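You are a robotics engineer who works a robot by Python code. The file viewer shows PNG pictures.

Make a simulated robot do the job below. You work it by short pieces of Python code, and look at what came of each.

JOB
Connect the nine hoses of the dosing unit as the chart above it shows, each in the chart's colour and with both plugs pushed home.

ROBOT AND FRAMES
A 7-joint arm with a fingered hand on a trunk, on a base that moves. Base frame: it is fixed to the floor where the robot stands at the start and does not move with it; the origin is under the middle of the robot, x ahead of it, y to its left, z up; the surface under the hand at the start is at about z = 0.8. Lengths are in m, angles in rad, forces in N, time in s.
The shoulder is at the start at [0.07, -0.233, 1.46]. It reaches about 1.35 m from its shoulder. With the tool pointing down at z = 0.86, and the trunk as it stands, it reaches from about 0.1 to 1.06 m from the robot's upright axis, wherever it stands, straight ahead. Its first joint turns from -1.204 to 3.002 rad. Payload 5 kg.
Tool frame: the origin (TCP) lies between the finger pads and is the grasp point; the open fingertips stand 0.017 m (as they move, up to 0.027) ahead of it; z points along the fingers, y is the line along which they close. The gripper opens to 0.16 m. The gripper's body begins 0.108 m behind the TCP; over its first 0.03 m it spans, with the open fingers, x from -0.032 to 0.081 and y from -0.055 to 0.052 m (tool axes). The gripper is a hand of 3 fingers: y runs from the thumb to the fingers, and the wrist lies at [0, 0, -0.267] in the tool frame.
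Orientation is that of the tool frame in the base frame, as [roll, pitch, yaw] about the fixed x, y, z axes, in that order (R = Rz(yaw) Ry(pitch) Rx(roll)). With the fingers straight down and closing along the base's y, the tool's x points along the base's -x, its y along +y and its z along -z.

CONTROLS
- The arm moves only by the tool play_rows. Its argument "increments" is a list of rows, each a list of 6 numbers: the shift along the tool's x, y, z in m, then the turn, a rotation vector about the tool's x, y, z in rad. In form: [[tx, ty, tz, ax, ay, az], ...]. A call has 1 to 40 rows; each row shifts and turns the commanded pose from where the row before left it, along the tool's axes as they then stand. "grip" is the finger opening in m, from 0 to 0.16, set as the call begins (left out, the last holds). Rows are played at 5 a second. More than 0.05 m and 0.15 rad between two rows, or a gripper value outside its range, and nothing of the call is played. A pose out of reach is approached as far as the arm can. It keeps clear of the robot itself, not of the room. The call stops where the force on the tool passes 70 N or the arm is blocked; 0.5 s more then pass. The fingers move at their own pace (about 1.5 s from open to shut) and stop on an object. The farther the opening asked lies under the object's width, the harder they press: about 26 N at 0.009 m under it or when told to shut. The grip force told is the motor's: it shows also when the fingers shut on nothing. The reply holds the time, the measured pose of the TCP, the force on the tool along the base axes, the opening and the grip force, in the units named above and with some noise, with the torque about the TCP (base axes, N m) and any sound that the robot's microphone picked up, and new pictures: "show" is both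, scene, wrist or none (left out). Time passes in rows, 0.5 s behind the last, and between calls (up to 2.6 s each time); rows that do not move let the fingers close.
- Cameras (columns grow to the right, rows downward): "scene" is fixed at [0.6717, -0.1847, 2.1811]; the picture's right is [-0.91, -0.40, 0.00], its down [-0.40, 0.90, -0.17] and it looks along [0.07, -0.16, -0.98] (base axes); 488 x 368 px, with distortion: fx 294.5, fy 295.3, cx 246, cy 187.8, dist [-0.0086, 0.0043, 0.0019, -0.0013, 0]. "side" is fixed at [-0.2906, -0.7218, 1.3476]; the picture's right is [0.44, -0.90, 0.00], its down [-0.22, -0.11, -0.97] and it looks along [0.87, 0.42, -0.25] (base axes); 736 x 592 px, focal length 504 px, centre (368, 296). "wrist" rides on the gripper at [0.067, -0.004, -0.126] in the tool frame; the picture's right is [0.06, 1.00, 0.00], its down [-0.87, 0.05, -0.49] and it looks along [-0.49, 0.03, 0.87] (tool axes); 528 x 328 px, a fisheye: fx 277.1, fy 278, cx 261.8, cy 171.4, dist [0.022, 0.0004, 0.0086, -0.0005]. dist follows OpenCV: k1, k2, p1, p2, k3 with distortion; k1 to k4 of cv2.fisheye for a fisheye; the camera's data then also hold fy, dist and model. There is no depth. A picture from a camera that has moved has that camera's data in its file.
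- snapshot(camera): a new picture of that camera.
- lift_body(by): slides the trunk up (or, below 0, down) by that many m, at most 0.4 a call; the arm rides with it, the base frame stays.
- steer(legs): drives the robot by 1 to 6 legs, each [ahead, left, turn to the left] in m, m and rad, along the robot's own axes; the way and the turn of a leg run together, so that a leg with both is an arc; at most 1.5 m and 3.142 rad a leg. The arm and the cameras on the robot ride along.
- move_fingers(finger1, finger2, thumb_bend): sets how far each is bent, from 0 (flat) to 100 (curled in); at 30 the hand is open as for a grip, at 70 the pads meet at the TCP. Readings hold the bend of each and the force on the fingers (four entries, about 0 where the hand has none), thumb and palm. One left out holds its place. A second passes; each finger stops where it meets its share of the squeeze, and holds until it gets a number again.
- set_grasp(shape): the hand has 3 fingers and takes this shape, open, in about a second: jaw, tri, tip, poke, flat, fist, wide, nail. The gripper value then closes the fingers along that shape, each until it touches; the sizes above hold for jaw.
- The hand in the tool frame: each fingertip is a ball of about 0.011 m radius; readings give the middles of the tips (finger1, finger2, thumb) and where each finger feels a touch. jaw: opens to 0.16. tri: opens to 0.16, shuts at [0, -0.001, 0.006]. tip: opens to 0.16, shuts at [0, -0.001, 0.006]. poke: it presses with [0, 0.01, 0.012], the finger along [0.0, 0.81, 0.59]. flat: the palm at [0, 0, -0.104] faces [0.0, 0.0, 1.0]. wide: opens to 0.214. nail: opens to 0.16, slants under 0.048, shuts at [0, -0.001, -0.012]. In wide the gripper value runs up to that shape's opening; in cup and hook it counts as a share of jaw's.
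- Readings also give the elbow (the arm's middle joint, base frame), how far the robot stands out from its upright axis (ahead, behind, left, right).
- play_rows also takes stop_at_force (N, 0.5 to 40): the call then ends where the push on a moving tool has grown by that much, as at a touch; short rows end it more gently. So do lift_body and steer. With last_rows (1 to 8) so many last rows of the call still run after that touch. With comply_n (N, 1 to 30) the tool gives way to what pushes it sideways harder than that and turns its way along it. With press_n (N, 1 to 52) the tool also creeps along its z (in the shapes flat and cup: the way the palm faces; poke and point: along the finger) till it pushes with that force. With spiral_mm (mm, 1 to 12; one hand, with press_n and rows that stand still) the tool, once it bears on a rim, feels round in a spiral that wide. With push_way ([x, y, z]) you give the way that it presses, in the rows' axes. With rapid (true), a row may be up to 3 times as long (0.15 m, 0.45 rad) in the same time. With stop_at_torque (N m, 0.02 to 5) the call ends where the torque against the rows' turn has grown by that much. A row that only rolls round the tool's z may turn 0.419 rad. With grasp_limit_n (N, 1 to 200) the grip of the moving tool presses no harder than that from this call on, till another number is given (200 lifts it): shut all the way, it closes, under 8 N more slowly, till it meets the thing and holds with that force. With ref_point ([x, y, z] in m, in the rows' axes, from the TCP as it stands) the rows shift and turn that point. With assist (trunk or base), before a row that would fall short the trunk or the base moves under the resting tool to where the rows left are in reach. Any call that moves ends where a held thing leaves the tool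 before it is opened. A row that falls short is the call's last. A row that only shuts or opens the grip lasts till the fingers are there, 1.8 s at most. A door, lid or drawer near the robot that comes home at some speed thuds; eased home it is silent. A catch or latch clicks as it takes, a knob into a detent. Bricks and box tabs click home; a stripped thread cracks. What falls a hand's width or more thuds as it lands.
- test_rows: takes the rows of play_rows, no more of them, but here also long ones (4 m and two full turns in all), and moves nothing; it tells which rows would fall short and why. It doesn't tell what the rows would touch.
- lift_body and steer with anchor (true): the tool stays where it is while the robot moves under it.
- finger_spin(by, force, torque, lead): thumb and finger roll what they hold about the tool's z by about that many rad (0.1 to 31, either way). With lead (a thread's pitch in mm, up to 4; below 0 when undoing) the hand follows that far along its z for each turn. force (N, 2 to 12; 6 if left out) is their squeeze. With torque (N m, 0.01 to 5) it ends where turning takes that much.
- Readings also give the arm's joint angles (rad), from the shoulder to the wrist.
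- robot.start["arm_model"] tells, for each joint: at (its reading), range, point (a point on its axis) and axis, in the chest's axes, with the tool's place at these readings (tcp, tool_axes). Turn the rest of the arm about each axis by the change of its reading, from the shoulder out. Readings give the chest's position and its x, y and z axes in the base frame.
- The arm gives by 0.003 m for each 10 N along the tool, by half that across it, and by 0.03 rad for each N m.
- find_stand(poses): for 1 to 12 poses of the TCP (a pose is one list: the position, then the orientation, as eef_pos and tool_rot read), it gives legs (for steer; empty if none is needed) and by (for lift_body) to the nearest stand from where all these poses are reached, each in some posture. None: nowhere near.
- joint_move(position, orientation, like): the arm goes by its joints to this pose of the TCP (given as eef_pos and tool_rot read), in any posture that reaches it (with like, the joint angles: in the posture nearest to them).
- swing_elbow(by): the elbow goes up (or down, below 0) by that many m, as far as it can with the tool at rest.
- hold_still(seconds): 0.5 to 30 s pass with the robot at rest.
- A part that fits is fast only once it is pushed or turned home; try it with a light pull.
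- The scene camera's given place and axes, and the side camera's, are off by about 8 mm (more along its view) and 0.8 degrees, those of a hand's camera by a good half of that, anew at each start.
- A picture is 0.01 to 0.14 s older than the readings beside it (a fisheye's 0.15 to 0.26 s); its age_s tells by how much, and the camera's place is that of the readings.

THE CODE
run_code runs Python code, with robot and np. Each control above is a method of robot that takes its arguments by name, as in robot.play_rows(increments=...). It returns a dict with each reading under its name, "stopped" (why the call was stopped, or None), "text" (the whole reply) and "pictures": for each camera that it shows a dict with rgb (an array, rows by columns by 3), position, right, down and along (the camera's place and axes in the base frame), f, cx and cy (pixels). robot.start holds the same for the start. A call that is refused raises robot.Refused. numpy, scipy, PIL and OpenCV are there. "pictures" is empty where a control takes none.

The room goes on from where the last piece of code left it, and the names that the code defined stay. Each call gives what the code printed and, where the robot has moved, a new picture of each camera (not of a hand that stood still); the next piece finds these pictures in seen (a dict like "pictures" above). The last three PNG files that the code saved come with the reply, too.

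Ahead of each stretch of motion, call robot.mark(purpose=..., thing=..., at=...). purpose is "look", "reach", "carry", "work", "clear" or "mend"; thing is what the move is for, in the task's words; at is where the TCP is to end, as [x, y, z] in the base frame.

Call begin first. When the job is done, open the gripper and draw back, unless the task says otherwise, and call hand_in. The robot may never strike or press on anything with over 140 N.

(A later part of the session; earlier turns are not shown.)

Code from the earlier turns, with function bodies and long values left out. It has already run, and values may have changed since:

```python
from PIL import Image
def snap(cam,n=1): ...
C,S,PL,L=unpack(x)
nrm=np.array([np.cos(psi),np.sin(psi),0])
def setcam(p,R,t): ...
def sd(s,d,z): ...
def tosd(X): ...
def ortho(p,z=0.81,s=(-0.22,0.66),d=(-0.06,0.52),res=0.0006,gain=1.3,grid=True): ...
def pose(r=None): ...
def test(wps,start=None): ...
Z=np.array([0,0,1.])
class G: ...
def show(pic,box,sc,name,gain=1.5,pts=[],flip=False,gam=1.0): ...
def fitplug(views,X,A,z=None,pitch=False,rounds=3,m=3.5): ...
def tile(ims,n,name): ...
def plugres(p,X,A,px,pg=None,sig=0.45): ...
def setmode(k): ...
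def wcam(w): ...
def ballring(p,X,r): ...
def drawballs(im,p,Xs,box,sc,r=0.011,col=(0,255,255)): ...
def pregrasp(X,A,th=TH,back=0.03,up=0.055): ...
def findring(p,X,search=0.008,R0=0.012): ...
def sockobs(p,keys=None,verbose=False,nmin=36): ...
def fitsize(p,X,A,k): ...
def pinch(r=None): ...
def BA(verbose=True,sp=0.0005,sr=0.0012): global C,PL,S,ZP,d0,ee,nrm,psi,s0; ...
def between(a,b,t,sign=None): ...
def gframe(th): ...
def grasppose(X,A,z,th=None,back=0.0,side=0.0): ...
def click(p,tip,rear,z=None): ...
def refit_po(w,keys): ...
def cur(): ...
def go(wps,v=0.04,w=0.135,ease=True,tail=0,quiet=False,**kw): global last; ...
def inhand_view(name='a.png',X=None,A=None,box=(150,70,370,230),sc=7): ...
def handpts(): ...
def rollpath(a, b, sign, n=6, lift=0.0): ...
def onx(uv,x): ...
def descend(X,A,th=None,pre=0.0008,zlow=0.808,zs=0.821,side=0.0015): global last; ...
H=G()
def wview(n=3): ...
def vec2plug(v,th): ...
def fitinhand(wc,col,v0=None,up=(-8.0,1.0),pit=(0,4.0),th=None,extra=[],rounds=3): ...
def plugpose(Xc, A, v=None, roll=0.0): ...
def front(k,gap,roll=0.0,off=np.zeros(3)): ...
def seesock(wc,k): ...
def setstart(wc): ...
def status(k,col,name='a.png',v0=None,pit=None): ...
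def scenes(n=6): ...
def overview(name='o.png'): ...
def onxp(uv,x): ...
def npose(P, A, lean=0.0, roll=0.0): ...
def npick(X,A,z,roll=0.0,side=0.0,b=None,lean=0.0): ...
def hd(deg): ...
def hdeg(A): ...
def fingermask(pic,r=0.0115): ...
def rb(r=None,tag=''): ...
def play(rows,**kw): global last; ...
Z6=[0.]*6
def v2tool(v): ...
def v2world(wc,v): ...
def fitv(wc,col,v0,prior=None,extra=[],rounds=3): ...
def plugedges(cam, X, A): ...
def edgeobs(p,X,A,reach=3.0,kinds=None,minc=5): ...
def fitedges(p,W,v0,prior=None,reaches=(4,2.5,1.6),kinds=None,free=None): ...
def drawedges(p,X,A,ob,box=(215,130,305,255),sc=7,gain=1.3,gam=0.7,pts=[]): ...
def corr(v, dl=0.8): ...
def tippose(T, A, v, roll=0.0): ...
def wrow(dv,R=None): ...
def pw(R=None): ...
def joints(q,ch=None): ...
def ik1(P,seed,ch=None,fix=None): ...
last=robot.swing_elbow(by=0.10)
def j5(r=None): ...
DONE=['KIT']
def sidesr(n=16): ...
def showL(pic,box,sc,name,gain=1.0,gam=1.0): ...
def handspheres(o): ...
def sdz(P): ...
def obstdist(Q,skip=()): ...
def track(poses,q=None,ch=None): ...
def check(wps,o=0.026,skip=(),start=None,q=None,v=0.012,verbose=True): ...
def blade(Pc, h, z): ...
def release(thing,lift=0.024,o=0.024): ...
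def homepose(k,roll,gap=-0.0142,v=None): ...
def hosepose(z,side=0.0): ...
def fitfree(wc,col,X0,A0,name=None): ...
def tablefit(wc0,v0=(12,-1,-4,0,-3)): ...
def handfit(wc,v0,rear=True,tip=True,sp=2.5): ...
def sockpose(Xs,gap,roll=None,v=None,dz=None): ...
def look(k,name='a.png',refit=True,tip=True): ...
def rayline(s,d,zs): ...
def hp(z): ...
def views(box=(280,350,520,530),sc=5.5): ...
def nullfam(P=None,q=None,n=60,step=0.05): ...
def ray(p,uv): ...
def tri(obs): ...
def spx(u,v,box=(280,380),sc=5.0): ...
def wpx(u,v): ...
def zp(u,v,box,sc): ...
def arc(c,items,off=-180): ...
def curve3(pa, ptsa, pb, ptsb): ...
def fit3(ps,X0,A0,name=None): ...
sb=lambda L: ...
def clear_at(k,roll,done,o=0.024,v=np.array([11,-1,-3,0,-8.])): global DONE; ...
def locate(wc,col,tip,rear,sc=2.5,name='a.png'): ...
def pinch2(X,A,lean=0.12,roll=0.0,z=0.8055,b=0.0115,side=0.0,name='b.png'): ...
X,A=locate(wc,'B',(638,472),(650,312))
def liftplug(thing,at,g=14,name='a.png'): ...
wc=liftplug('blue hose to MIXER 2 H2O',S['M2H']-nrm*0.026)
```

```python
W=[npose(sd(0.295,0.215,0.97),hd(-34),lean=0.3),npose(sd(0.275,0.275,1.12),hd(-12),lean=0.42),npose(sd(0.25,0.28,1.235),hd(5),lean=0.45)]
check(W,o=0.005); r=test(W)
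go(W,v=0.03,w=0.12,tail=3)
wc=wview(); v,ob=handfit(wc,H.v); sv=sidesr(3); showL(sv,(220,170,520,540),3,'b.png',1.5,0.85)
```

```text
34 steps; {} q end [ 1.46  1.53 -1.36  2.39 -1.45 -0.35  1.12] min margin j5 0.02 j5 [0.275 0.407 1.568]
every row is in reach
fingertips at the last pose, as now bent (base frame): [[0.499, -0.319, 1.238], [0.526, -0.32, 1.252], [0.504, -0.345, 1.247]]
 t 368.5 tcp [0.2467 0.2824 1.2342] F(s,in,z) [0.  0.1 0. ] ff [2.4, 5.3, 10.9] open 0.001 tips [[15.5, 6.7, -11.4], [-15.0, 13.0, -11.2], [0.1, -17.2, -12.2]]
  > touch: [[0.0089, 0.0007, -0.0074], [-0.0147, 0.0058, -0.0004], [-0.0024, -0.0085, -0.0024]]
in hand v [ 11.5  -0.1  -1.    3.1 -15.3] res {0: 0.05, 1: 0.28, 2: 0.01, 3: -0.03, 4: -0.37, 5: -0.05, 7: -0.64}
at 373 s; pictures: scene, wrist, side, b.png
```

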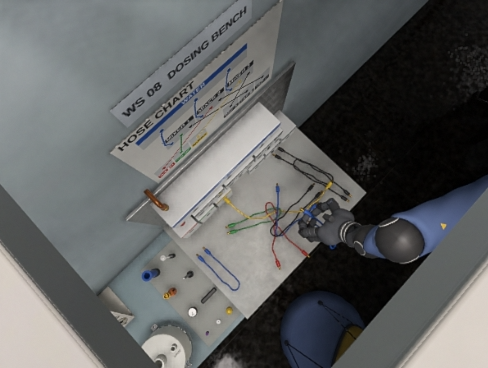

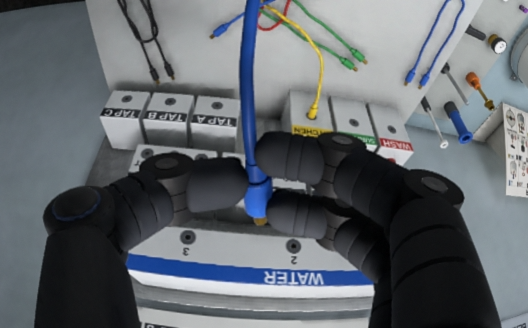

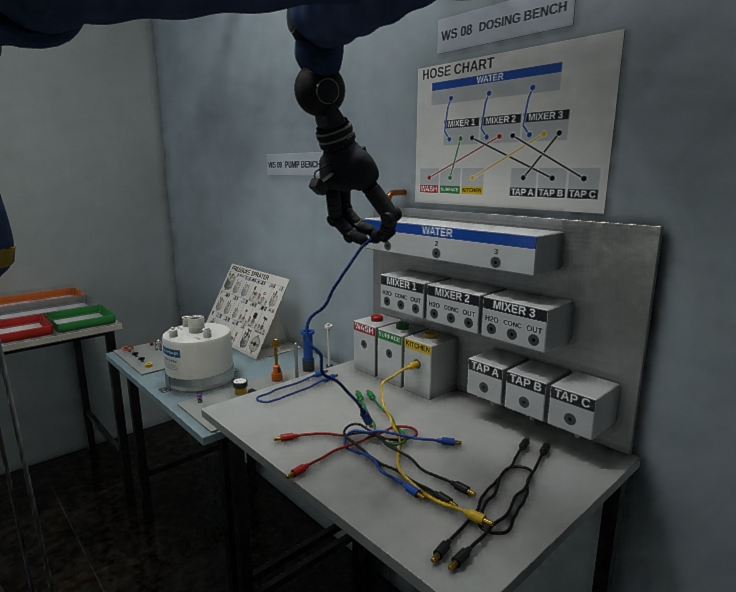

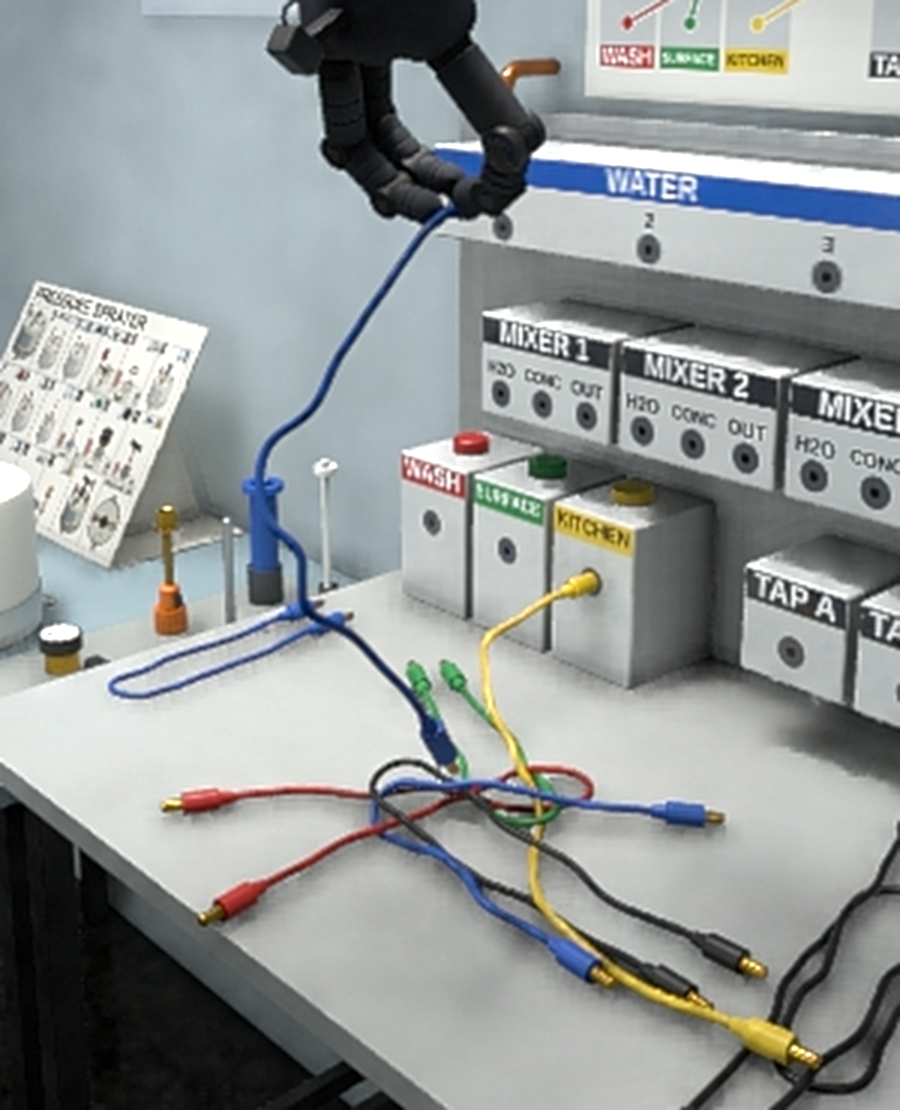

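```python
H.v=v
Pn=sockpose(S['M2H'],0.03)
W=[npose(sd(0.08,0.255,1.235),hd(12),lean=0.42),npose(sd(-0.06,0.24,1.20),hd(15),lean=0.38),npose(sd(-0.03,0.215,1.135),hd(12),lean=0.34),npose(sd(0.07,0.15,1.07),hd(3),lean=0.3),Pn]
check(W,o=0.005); r=test(W)
go(W,v=0.04,w=0.12,tail=3,grip=0.0,grasp_limit_n=10)
wc,v,Xs=look('M2H'); sv=sidesr(3); showL(sv,(220,170,520,540),3,'b.png',1.5,0.85)
```

```text
56 steps; {} q end [ 1.19  1.06 -1.38  1.65 -1.28 -0.41  0.94] min margin j5 -0.19 j5 [0.178 0.132 1.371]
every row is in reach
fingertips at the last pose, as now bent (base frame): [[0.733, -0.315, 1.03], [0.762, -0.32, 1.038], [0.736, -0.342, 1.035]]
 t 379.2 tcp [0.1599 0.0662 1.0244] F(s,in,z) [ 0.1  0.4 -0.3] ff [4.1, 4.8, 8.9] open 0.0 tips [[14.8, 5.7, -11.3], [-15.0, 13.0, -11.2], [-0.7, -16.6, -11.1]]
  > touch: [[0.0095, -0.0005, -0.0047], [-0.0135, 0.0065, -0.0006], [-0.0035, -0.0106, -0.0016]]
in hand v [ 11.5   0.4   0.6   7.7 -17.6] res {0: -0.16, 1: -0.07, 2: -0.11, 3: 0.74, 4: 0.15, 5: -0.01, 7: 1.24}
ring (array([ 0.2,  0. , -0.7]), 72) tip-ring [-1.3 30.3 -0. ] dir [-4.3 -2.4] j5 [0.167 0.143 1.375] q [ 1.67  1.03 -2.06  1.7  -1.03 -0.24  1.07]
at 379 s; pictures: scene, wrist, side, a.png, b.png
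```

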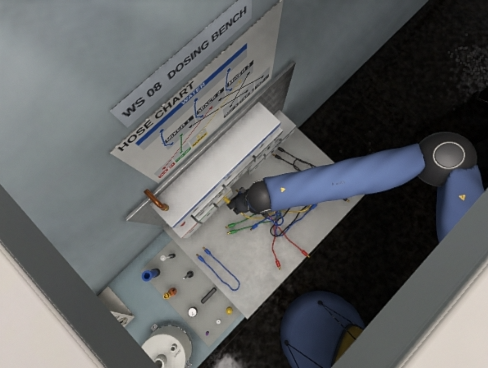

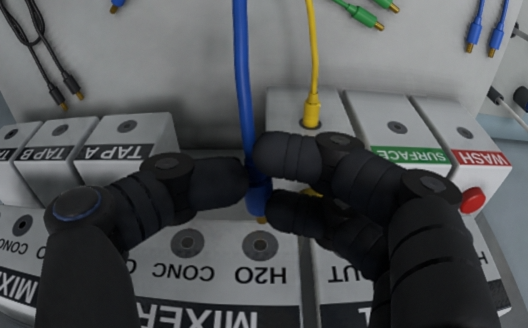

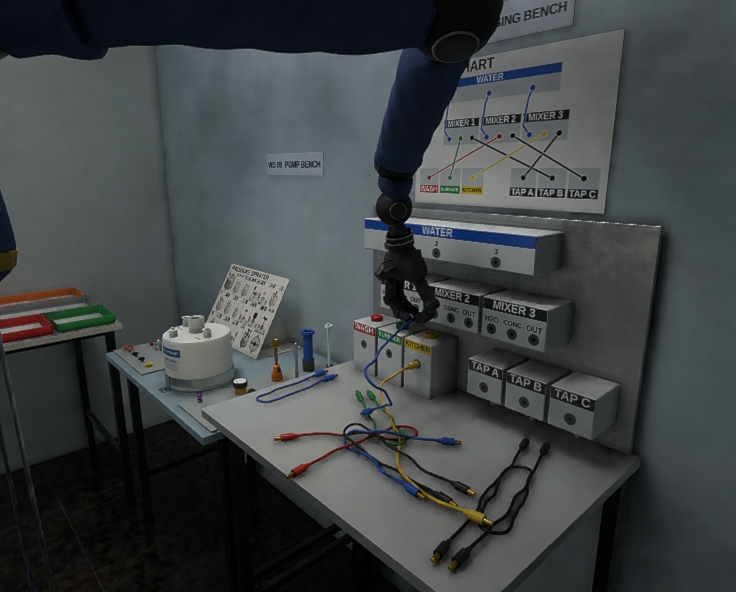

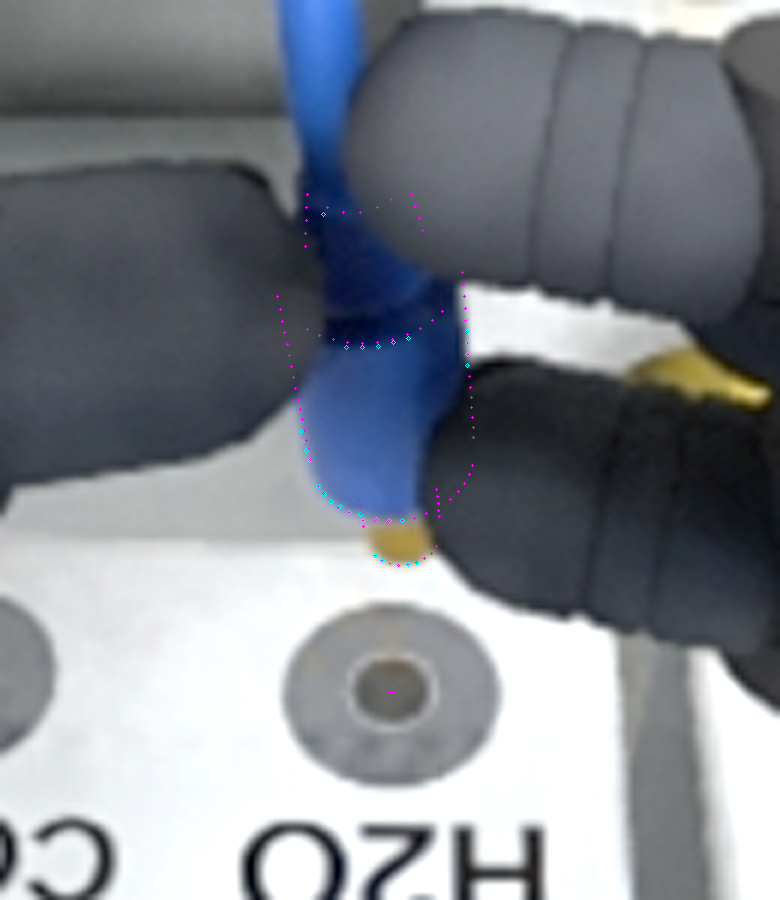

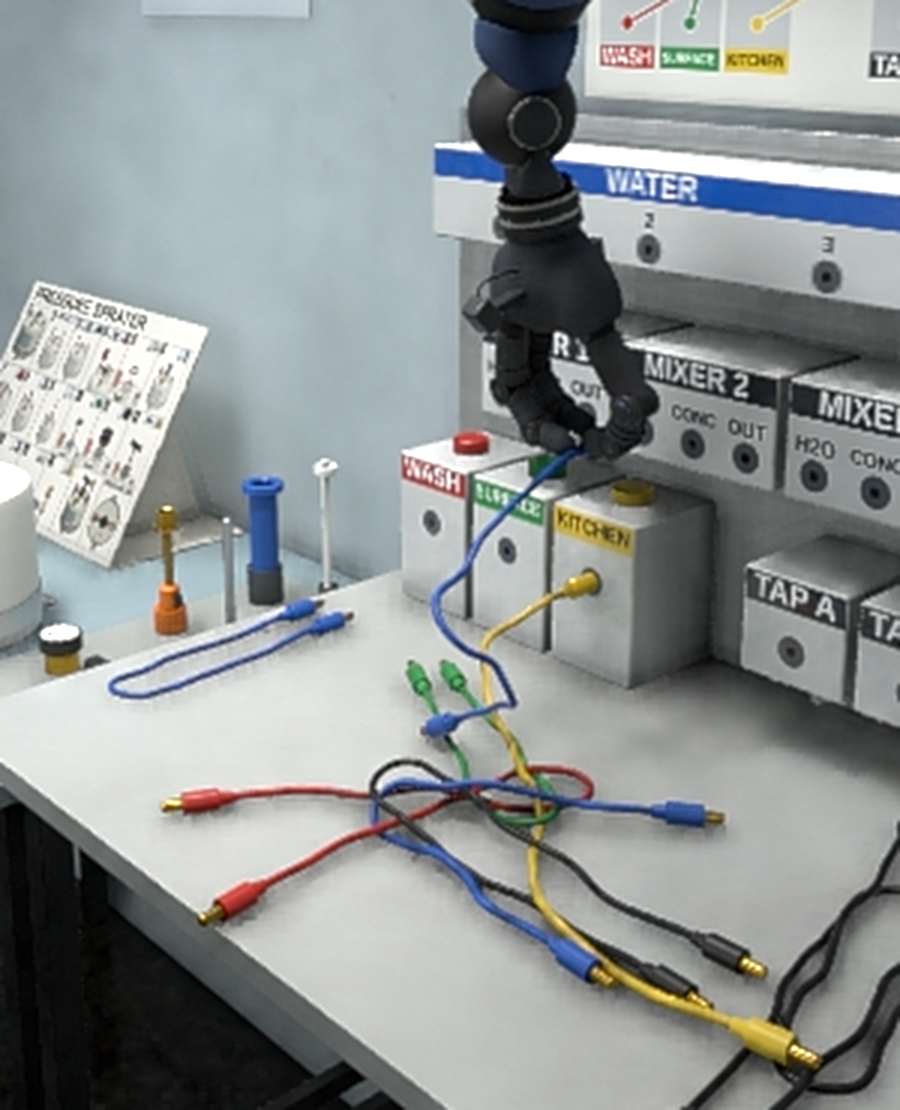

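```python
H.v=v; setstart(wc)
go([sockpose(Xs,0.005)],v=0.014,w=0.08,tail=3)
wc,v,Xs=look('M2H'); sv=sidesr(4); showL(sv,(385,290,455,345),16,'b.png',1.8,0.8)
```

```text
t 380.8 tcp [0.1577 0.0414 1.0226] F(s,in,z) [-0.2 -0.1 -0.4] ff [4.8, 4.7, 8.9] open 0.0 tips [[14.8, 5.7, -11.3], [-15.0, 13.0, -11.2], [-0.7, -16.6, -11.1]]
  > touch: [[0.0088, -0.0001, -0.0038], [-0.0126, 0.0055, -0.0003], [-0.0036, -0.0111, -0.0014]]
in hand v [ 11.5   0.3  -0.2   9.1 -18. ] res {0: 0.01, 1: 0.1, 2: 0.11, 3: -0.1, 4: -1.61, 5: -0.18}
ring (array([-2.1,  0. , -0.9]), 38) tip-ring [-0.9  4.4 -0.9] dir [-1.6 -0.6] j5 [0.157 0.129 1.37 ] q [ 1.63  1.   -2.04  1.65 -1.02 -0.29  1.12]
at 381 s; pictures: scene, wrist, side, a.png, b.png
```

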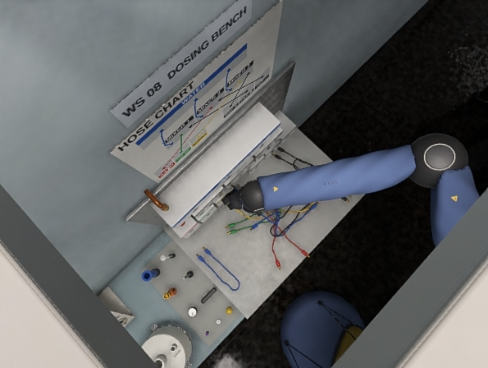

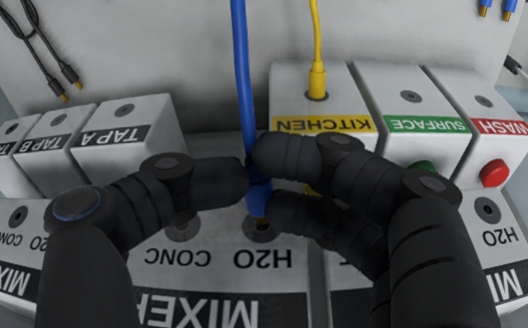

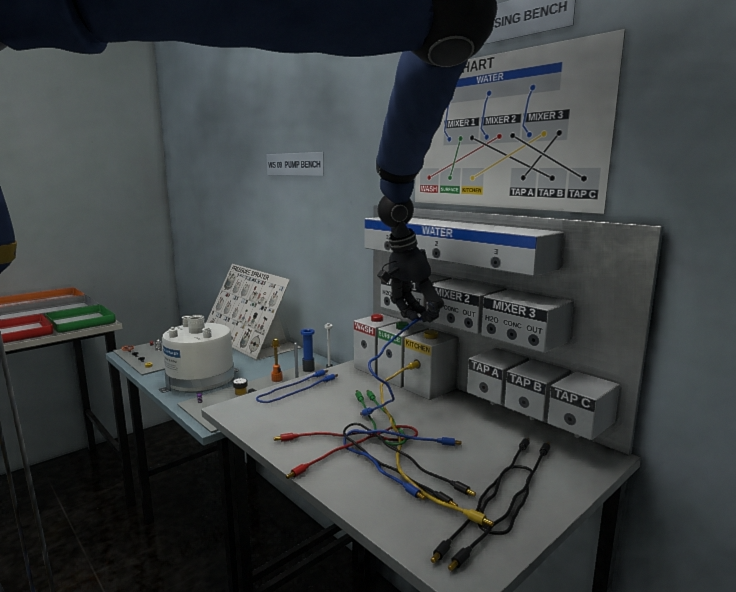

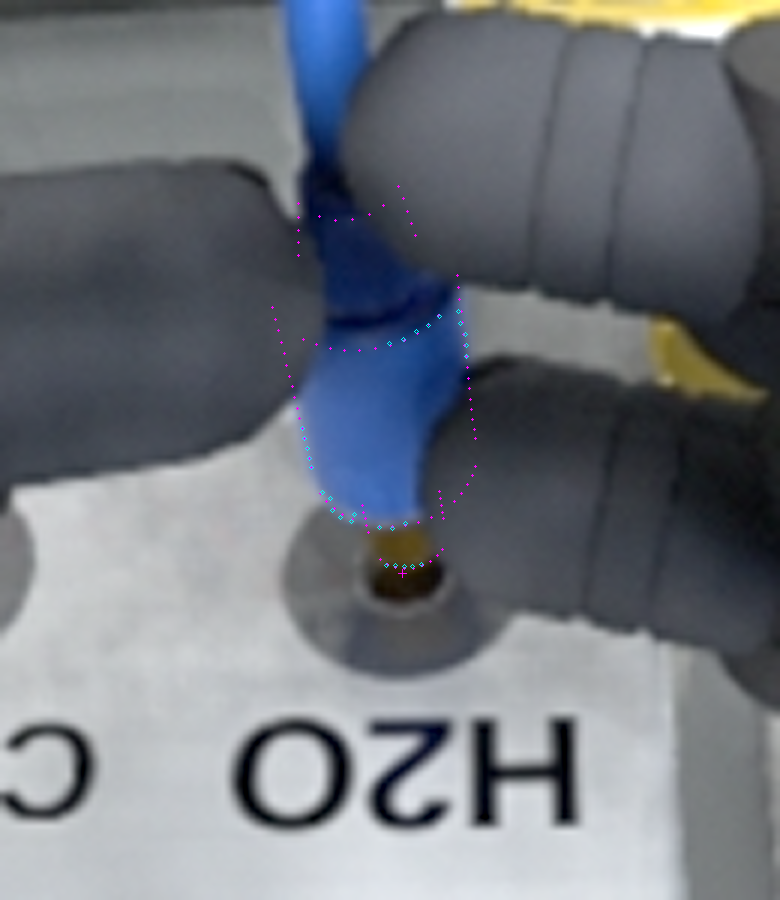

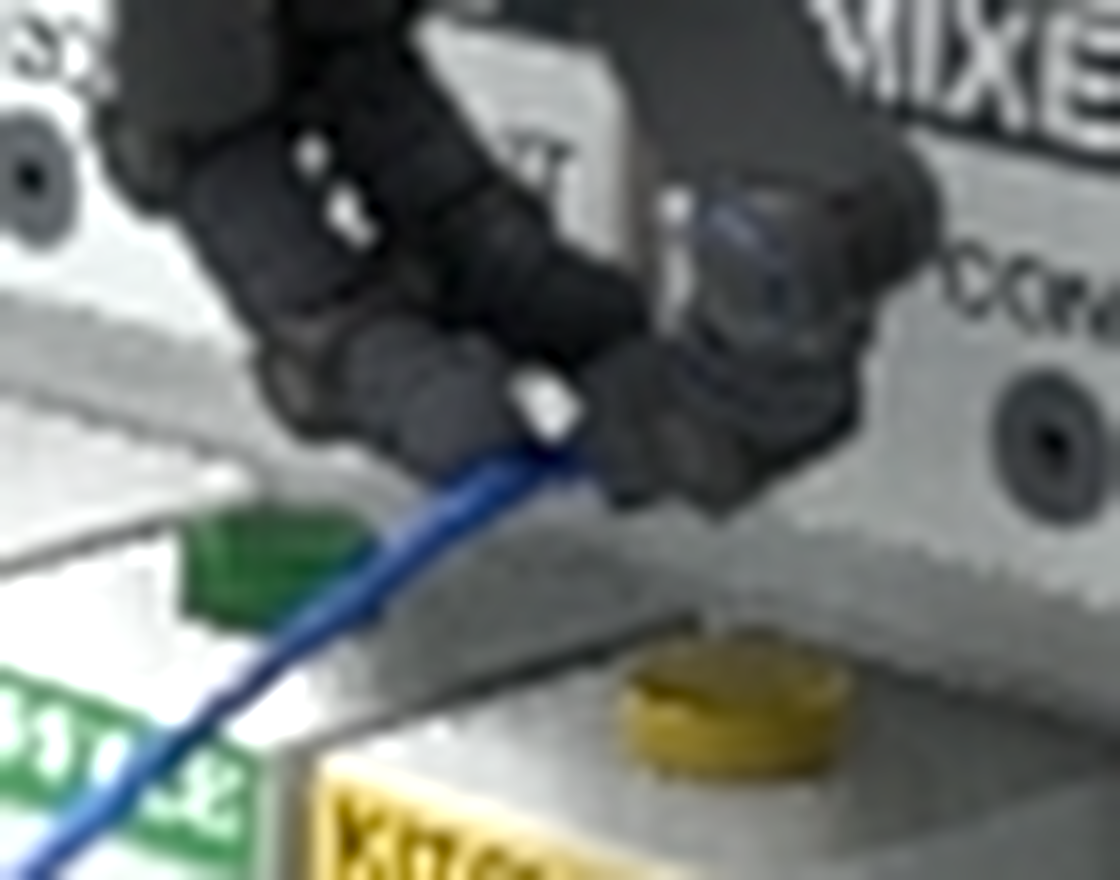

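```python
H.v=v+np.array([0,-0.1,0.2,-0.6,0]); setstart(wc)
robot.mark(purpose='work',thing='blue plug into MIXER 2 H2O',at=[float(x) for x in S['M2H']-nrm*0.024])
go([sockpose(Xs,0.0005)],v=0.004,ease=False)
d0_=tosd(pose()[0])[1]
play([Z6]*5,press_n=5,push_way=pw())
print('advance',round((d0_-tosd(pose()[0])[1])*1000,1), [l for l in last['text'].split('\n') if 'heard' in l or 'snap' in l])
wc=wview(); show(wc,(195,130,325,280),6,'a.png',1.6)
```

```text
t 381.6 tcp [0.1581 0.039  1.0225] F(s,in,z) [-0.9 -5.  -0.2] ff [7.1, 5.8, 10.9] open 0.0 tips [[15.3, 5.3, -11.4], [-15.0, 13.0, -11.2], [-0.7, -16.6, -11.1]]
  > touch: [[0.0085, -0.0008, -0.0036], [-0.0113, 0.0062, -0.0013], [-0.002, -0.0099, -0.0018]]
 t 382.9 tcp [0.158  0.0389 1.0221] F(s,in,z) [-0.3 -5.5 -0. ] ff [7.5, 6.0, 12.0] open 0.0 tips [[15.3, 5.3, -11.4], [-15.0, 13.0, -11.2], [-0.7, -16.6, -11.1]]
  > touch: [[0.0087, -0.0015, -0.004], [-0.0132, 0.0059, -0.0012], [-0.0034, -0.0107, -0.0031]]
advance 0.1 []
at 383 s; pictures: scene, wrist, side, a.png
```

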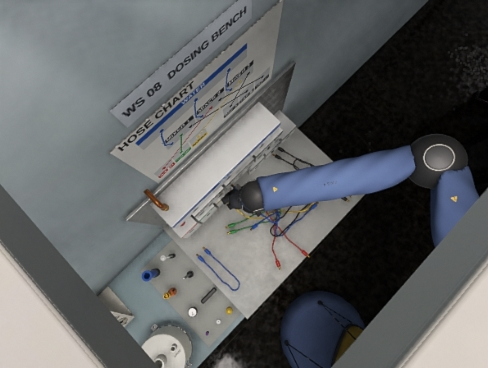

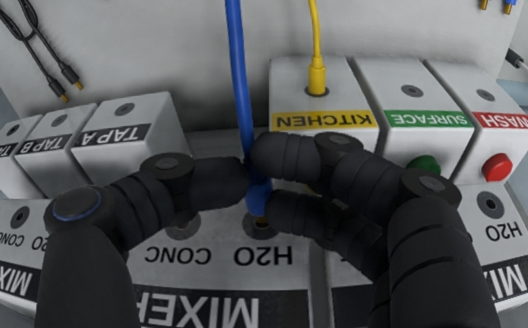

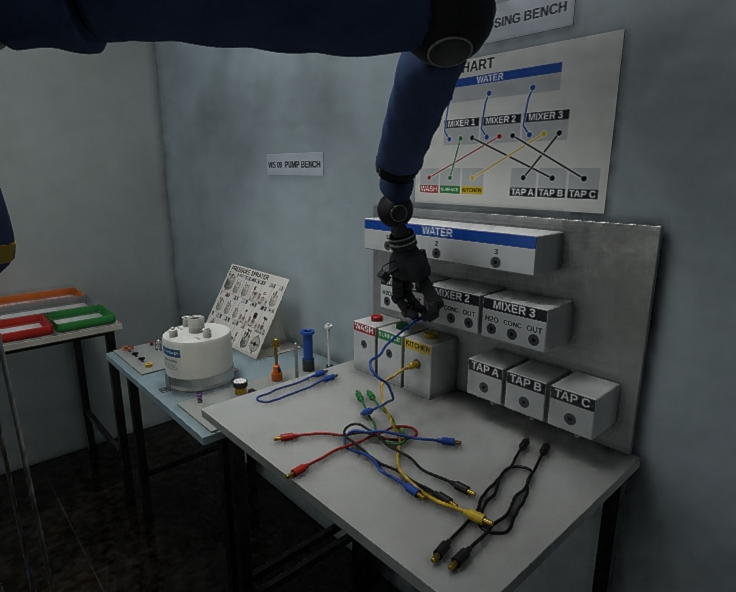

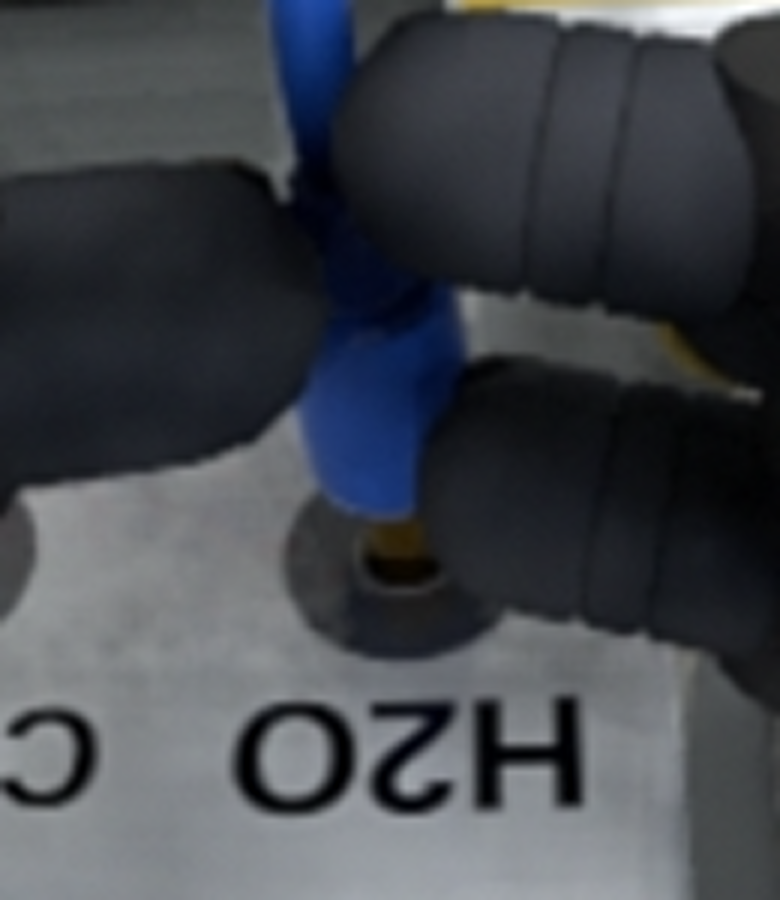

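```python
play([wrow(-nrm*0.0022),wrow(Z*0.0028),wrow(nrm*0.0008),Z6,Z6,Z6])
wc=wview(); show(wc,(195,130,325,280),6,'b.png',1.6)
d0_=tosd(pose()[0])[1]
play([Z6]*5,press_n=4,push_way=pw())
print('advance',round((d0_-tosd(pose()[0])[1])*1000,1), [l for l in last['text'].split('\n') if 'heard' in l or 'snap' in l])
wc=wview(); show(wc,(195,130,325,280),6,'a.png',1.6)
```

```text
t 384.2 tcp [0.1576 0.0407 1.0262] F(s,in,z) [ 0.2 -0.1 -0.4] ff [7.2, 5.8, 11.6] open 0.0 tips [[15.3, 5.3, -11.4], [-15.0, 13.0, -11.2], [-0.7, -16.6, -11.1]]
  > touch: [[0.0097, -0.0023, -0.0036], [-0.0132, 0.006, -0.0016], [-0.0022, -0.0102, -0.0026]]
 t 385.4 tcp [0.1597 0.0367 1.0255] F(s,in,z) [ 0.2 -0.6 -0.6] ff [6.9, 5.1, 12.0] open 0.0 tips [[15.3, 5.3, -11.4], [-15.0, 13.0, -11.2], [-0.7, -16.6, -11.1]]
  > touch: [[0.0098, -0.0016, -0.0041], [-0.014, 0.0054, -0.002], [-0.0032, -0.0097, -0.0016]]
advance 4.0 []
at 386 s; pictures: scene, wrist, side, b.png, a.png
```

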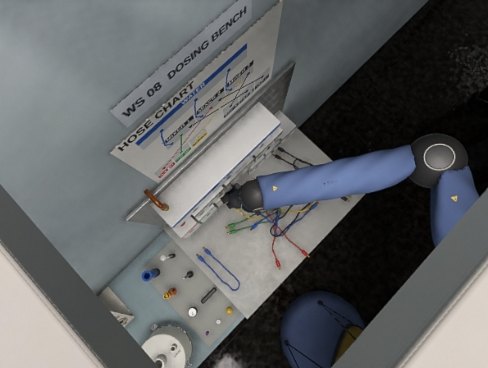

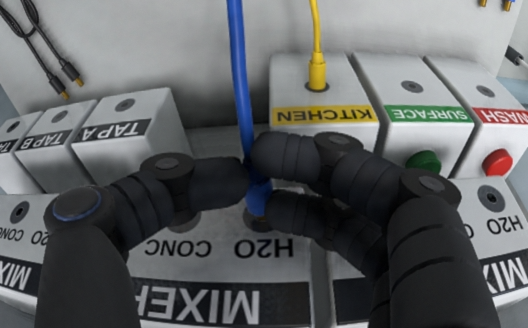

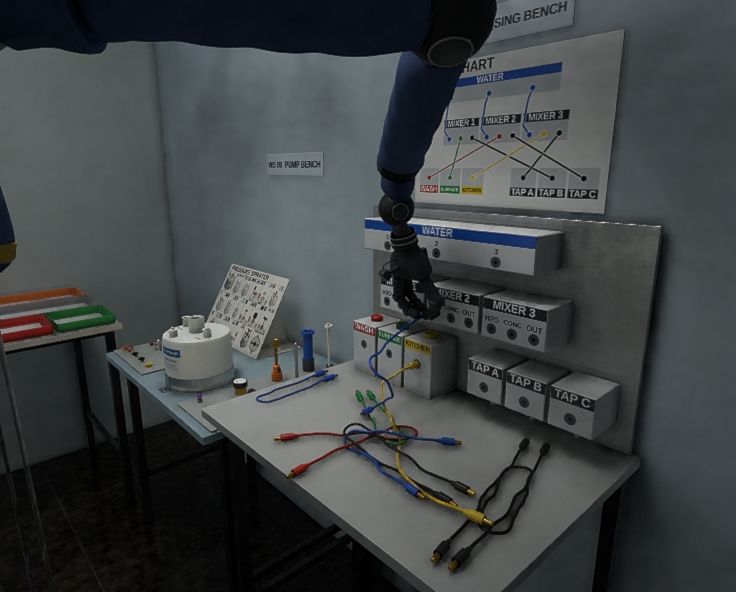

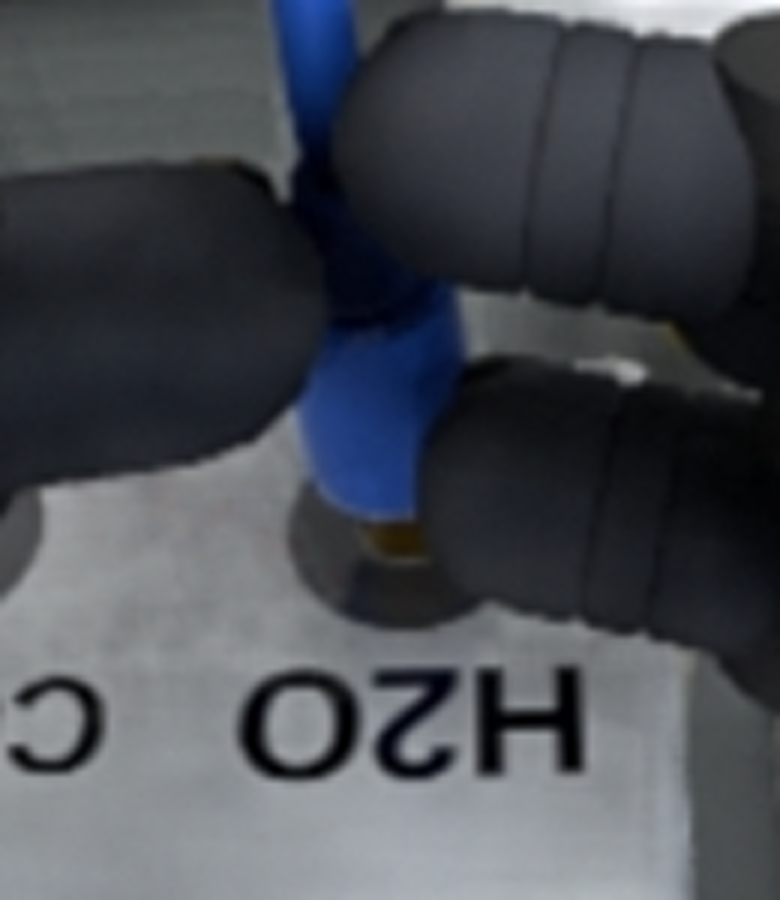

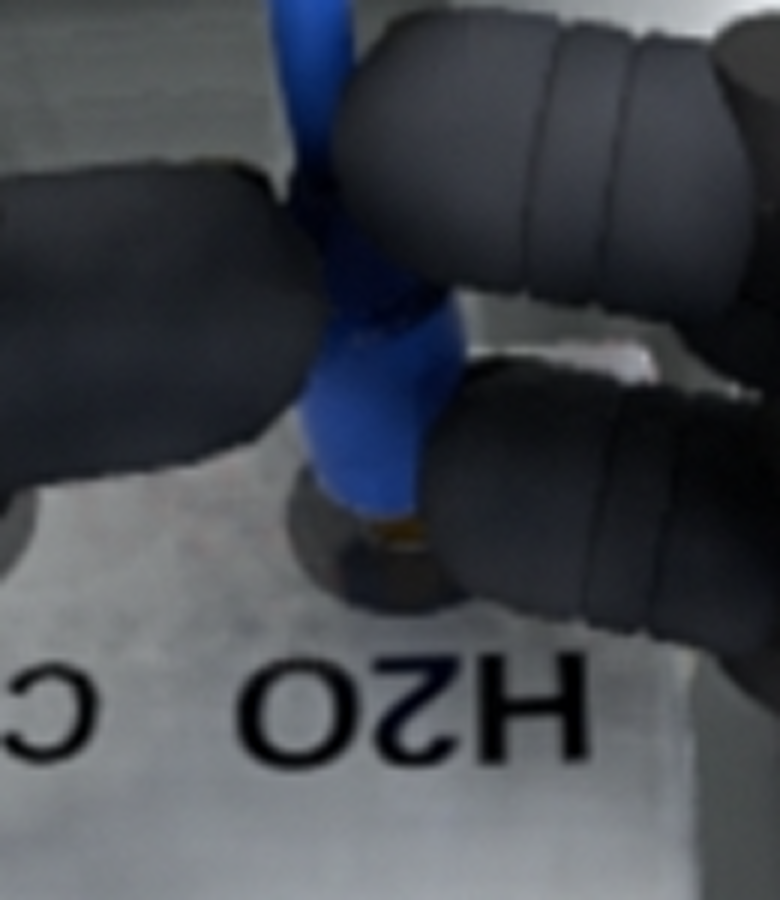

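```python
def heard(): return [l for l in last['text'].split('\n') if 'heard' in l or 'snap' in l]
play([wrow(-Z*0.0003)]*4+[Z6]*3,press_n=10,push_way=pw(),grip=0.0,grasp_limit_n=14); print(heard())
wc=wview(); show(wc,(195,130,325,280),6,'a.png',1.6)
```

```text
t 387.3 tcp [0.1583 0.0321 1.0252] F(s,in,z) [ 1.1 -4.3 -0.1] ff [8.6, 6.7, 16.5] open 0.0 tips [[15.3, 5.3, -11.4], [-15.0, 13.0, -11.2], [-0.7, -16.6, -11.1]]
  > touch: [[0.0086, -0.002, -0.0043], [-0.0136, 0.0056, -0.0018], [-0.0032, -0.0099, -0.0022]]
[]
at 387 s; pictures: scene, wrist, side, a.png
```

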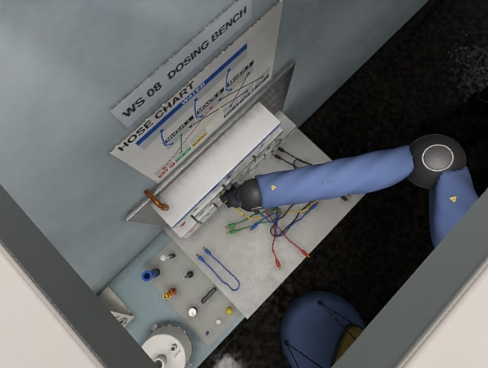

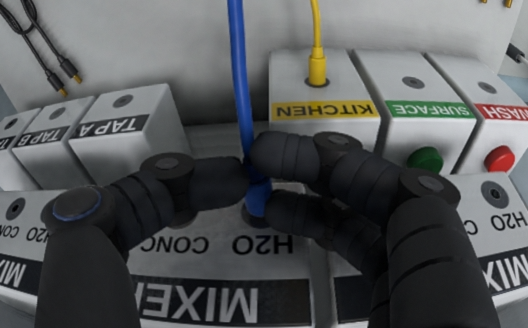

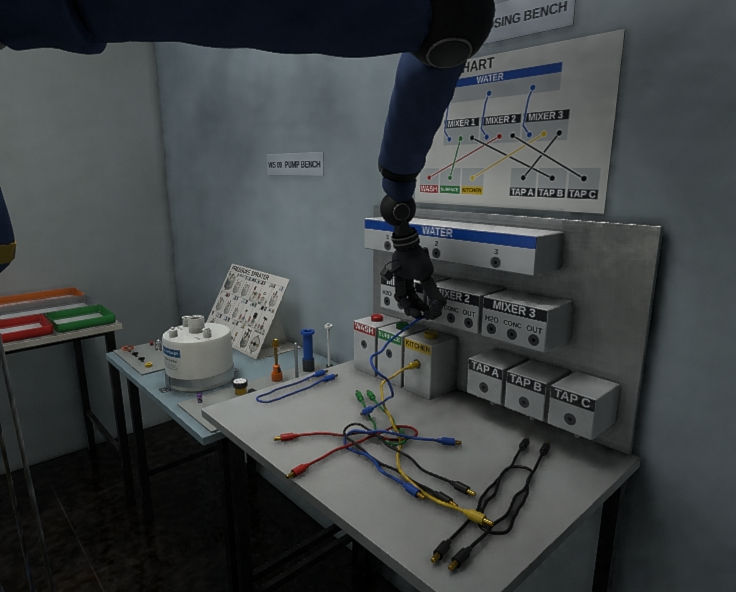

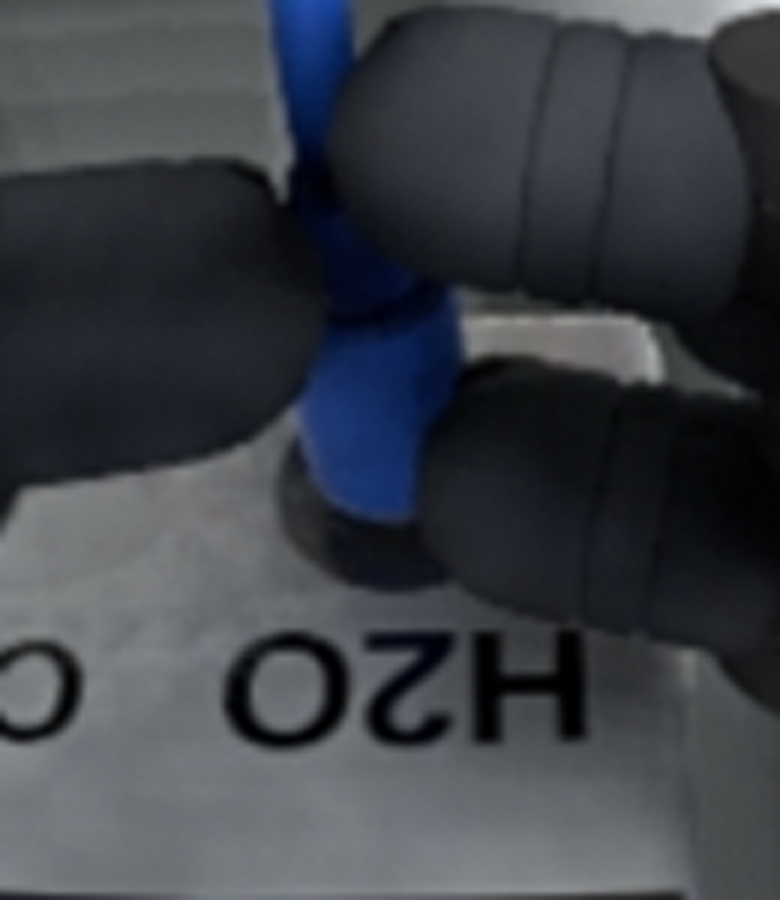

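```python
play([wrow(-Z*0.0002)]*3+[Z6]*7,press_n=13,push_way=pw(),grip=0.0,grasp_limit_n=18); print(heard())
wc=wview(); show(wc,(195,130,325,280),6,'a.png',1.6)
```

```text
t 389.6 tcp [0.157  0.0262 1.0243] F(s,in,z) [ 0.1 -9.5  0.8] ff [11.2, 11.5, 21.4] open 0.0 tips [[15.2, 4.1, -11.1], [-15.4, 12.3, -12.1], [-0.7, -16.6, -11.1]]
  > touch: [[0.0085, -0.0023, -0.0034], [-0.0139, 0.0066, -0.0023], [-0.0028, -0.0099, -0.0023]]
  > heard: snap
['heard: snap']
at 390 s; pictures: scene, wrist, side, a.png
```

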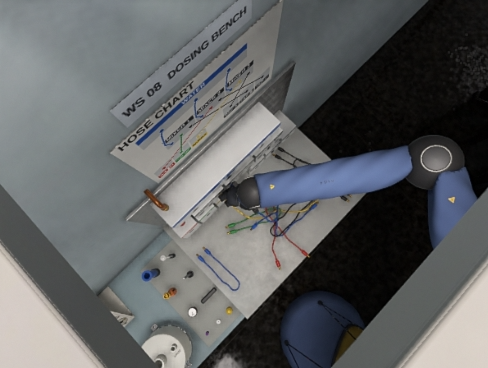

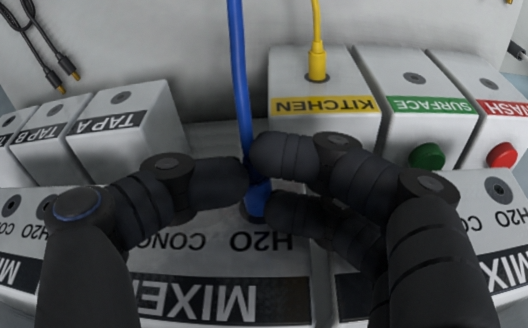

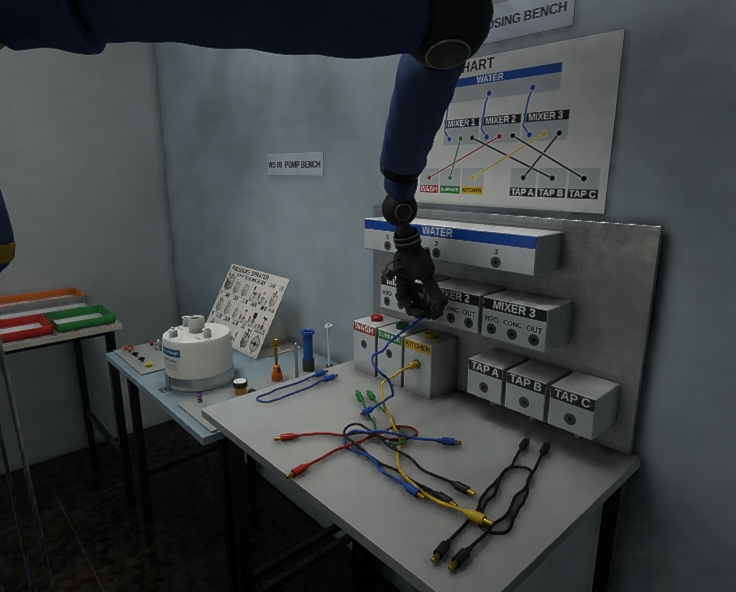

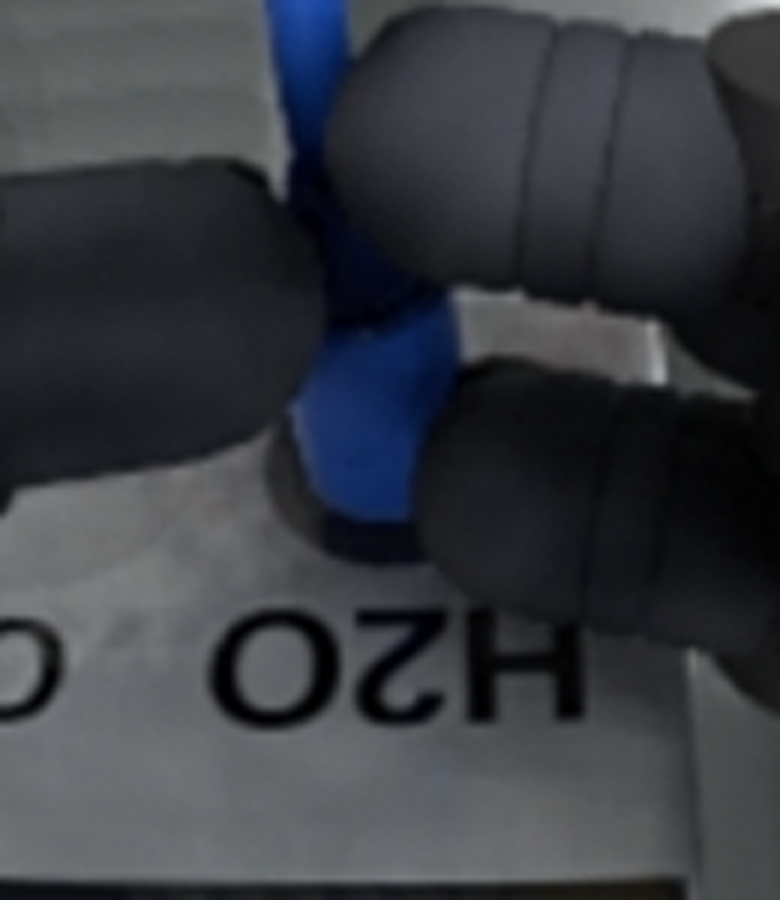

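```python
play([Z6]*4,press_n=14,push_way=pw()); print(heard())
release('blue plug in MIXER 2 H2O'); DONE.append('M2H')
play([wrow(-nrm*0.012+Z*0.006),wrow(-nrm*0.02+Z*0.004),Z6,Z6,Z6])
wc=wview(); show(wc,(150,60,380,290),5,'a.png',1.5); sv=sidesr(6); showL(sv,(320,280,470,450),7,'b.png',1.5,0.85)
scv=setcam(snap('scene',8),*C['scene']); Image.fromarray(ortho(scv,z=0.81,s=(-0.2,0.62),d=(-0.02,0.48),res=0.00065)).save('c.png')
```

```text
t 390.5 tcp [0.1594 0.0257 1.0236] F(s,in,z) [ -0.4 -12.    0.9] ff [11.9, 12.1, 21.9] open 0.0 tips [[15.2, 4.1, -11.1], [-15.4, 12.3, -12.1], [-0.7, -16.6, -11.1]]
  > touch: [[0.0083, -0.0019, -0.004], [-0.0146, 0.0054, -0.0023], [-0.0036, -0.0098, -0.0016]]
[]
 t 392.8 tcp [0.1574 0.0348 1.0462] F(s,in,z) [-0.1 -0.1  0.1] ff [0.0, 0.0, 0.0] open 0.0256 tips [[14.4, 23.5, -11.6], [-15.1, 23.4, -10.8], [-0.4, -24.2, -12.4]]
 t 394.0 tcp [0.1579 0.0668 1.0576] F(s,in,z) [ 0.1 -0.6  0.1] ff [0.1, 0.0, 0.0] open 0.0245 tips [[14.4, 23.5, -11.6], [-14.9, 22.8, -11.3], [-0.4, -24.2, -12.4]]
at 394 s; pictures: scene, wrist, side, a.png, b.png, c.png
```

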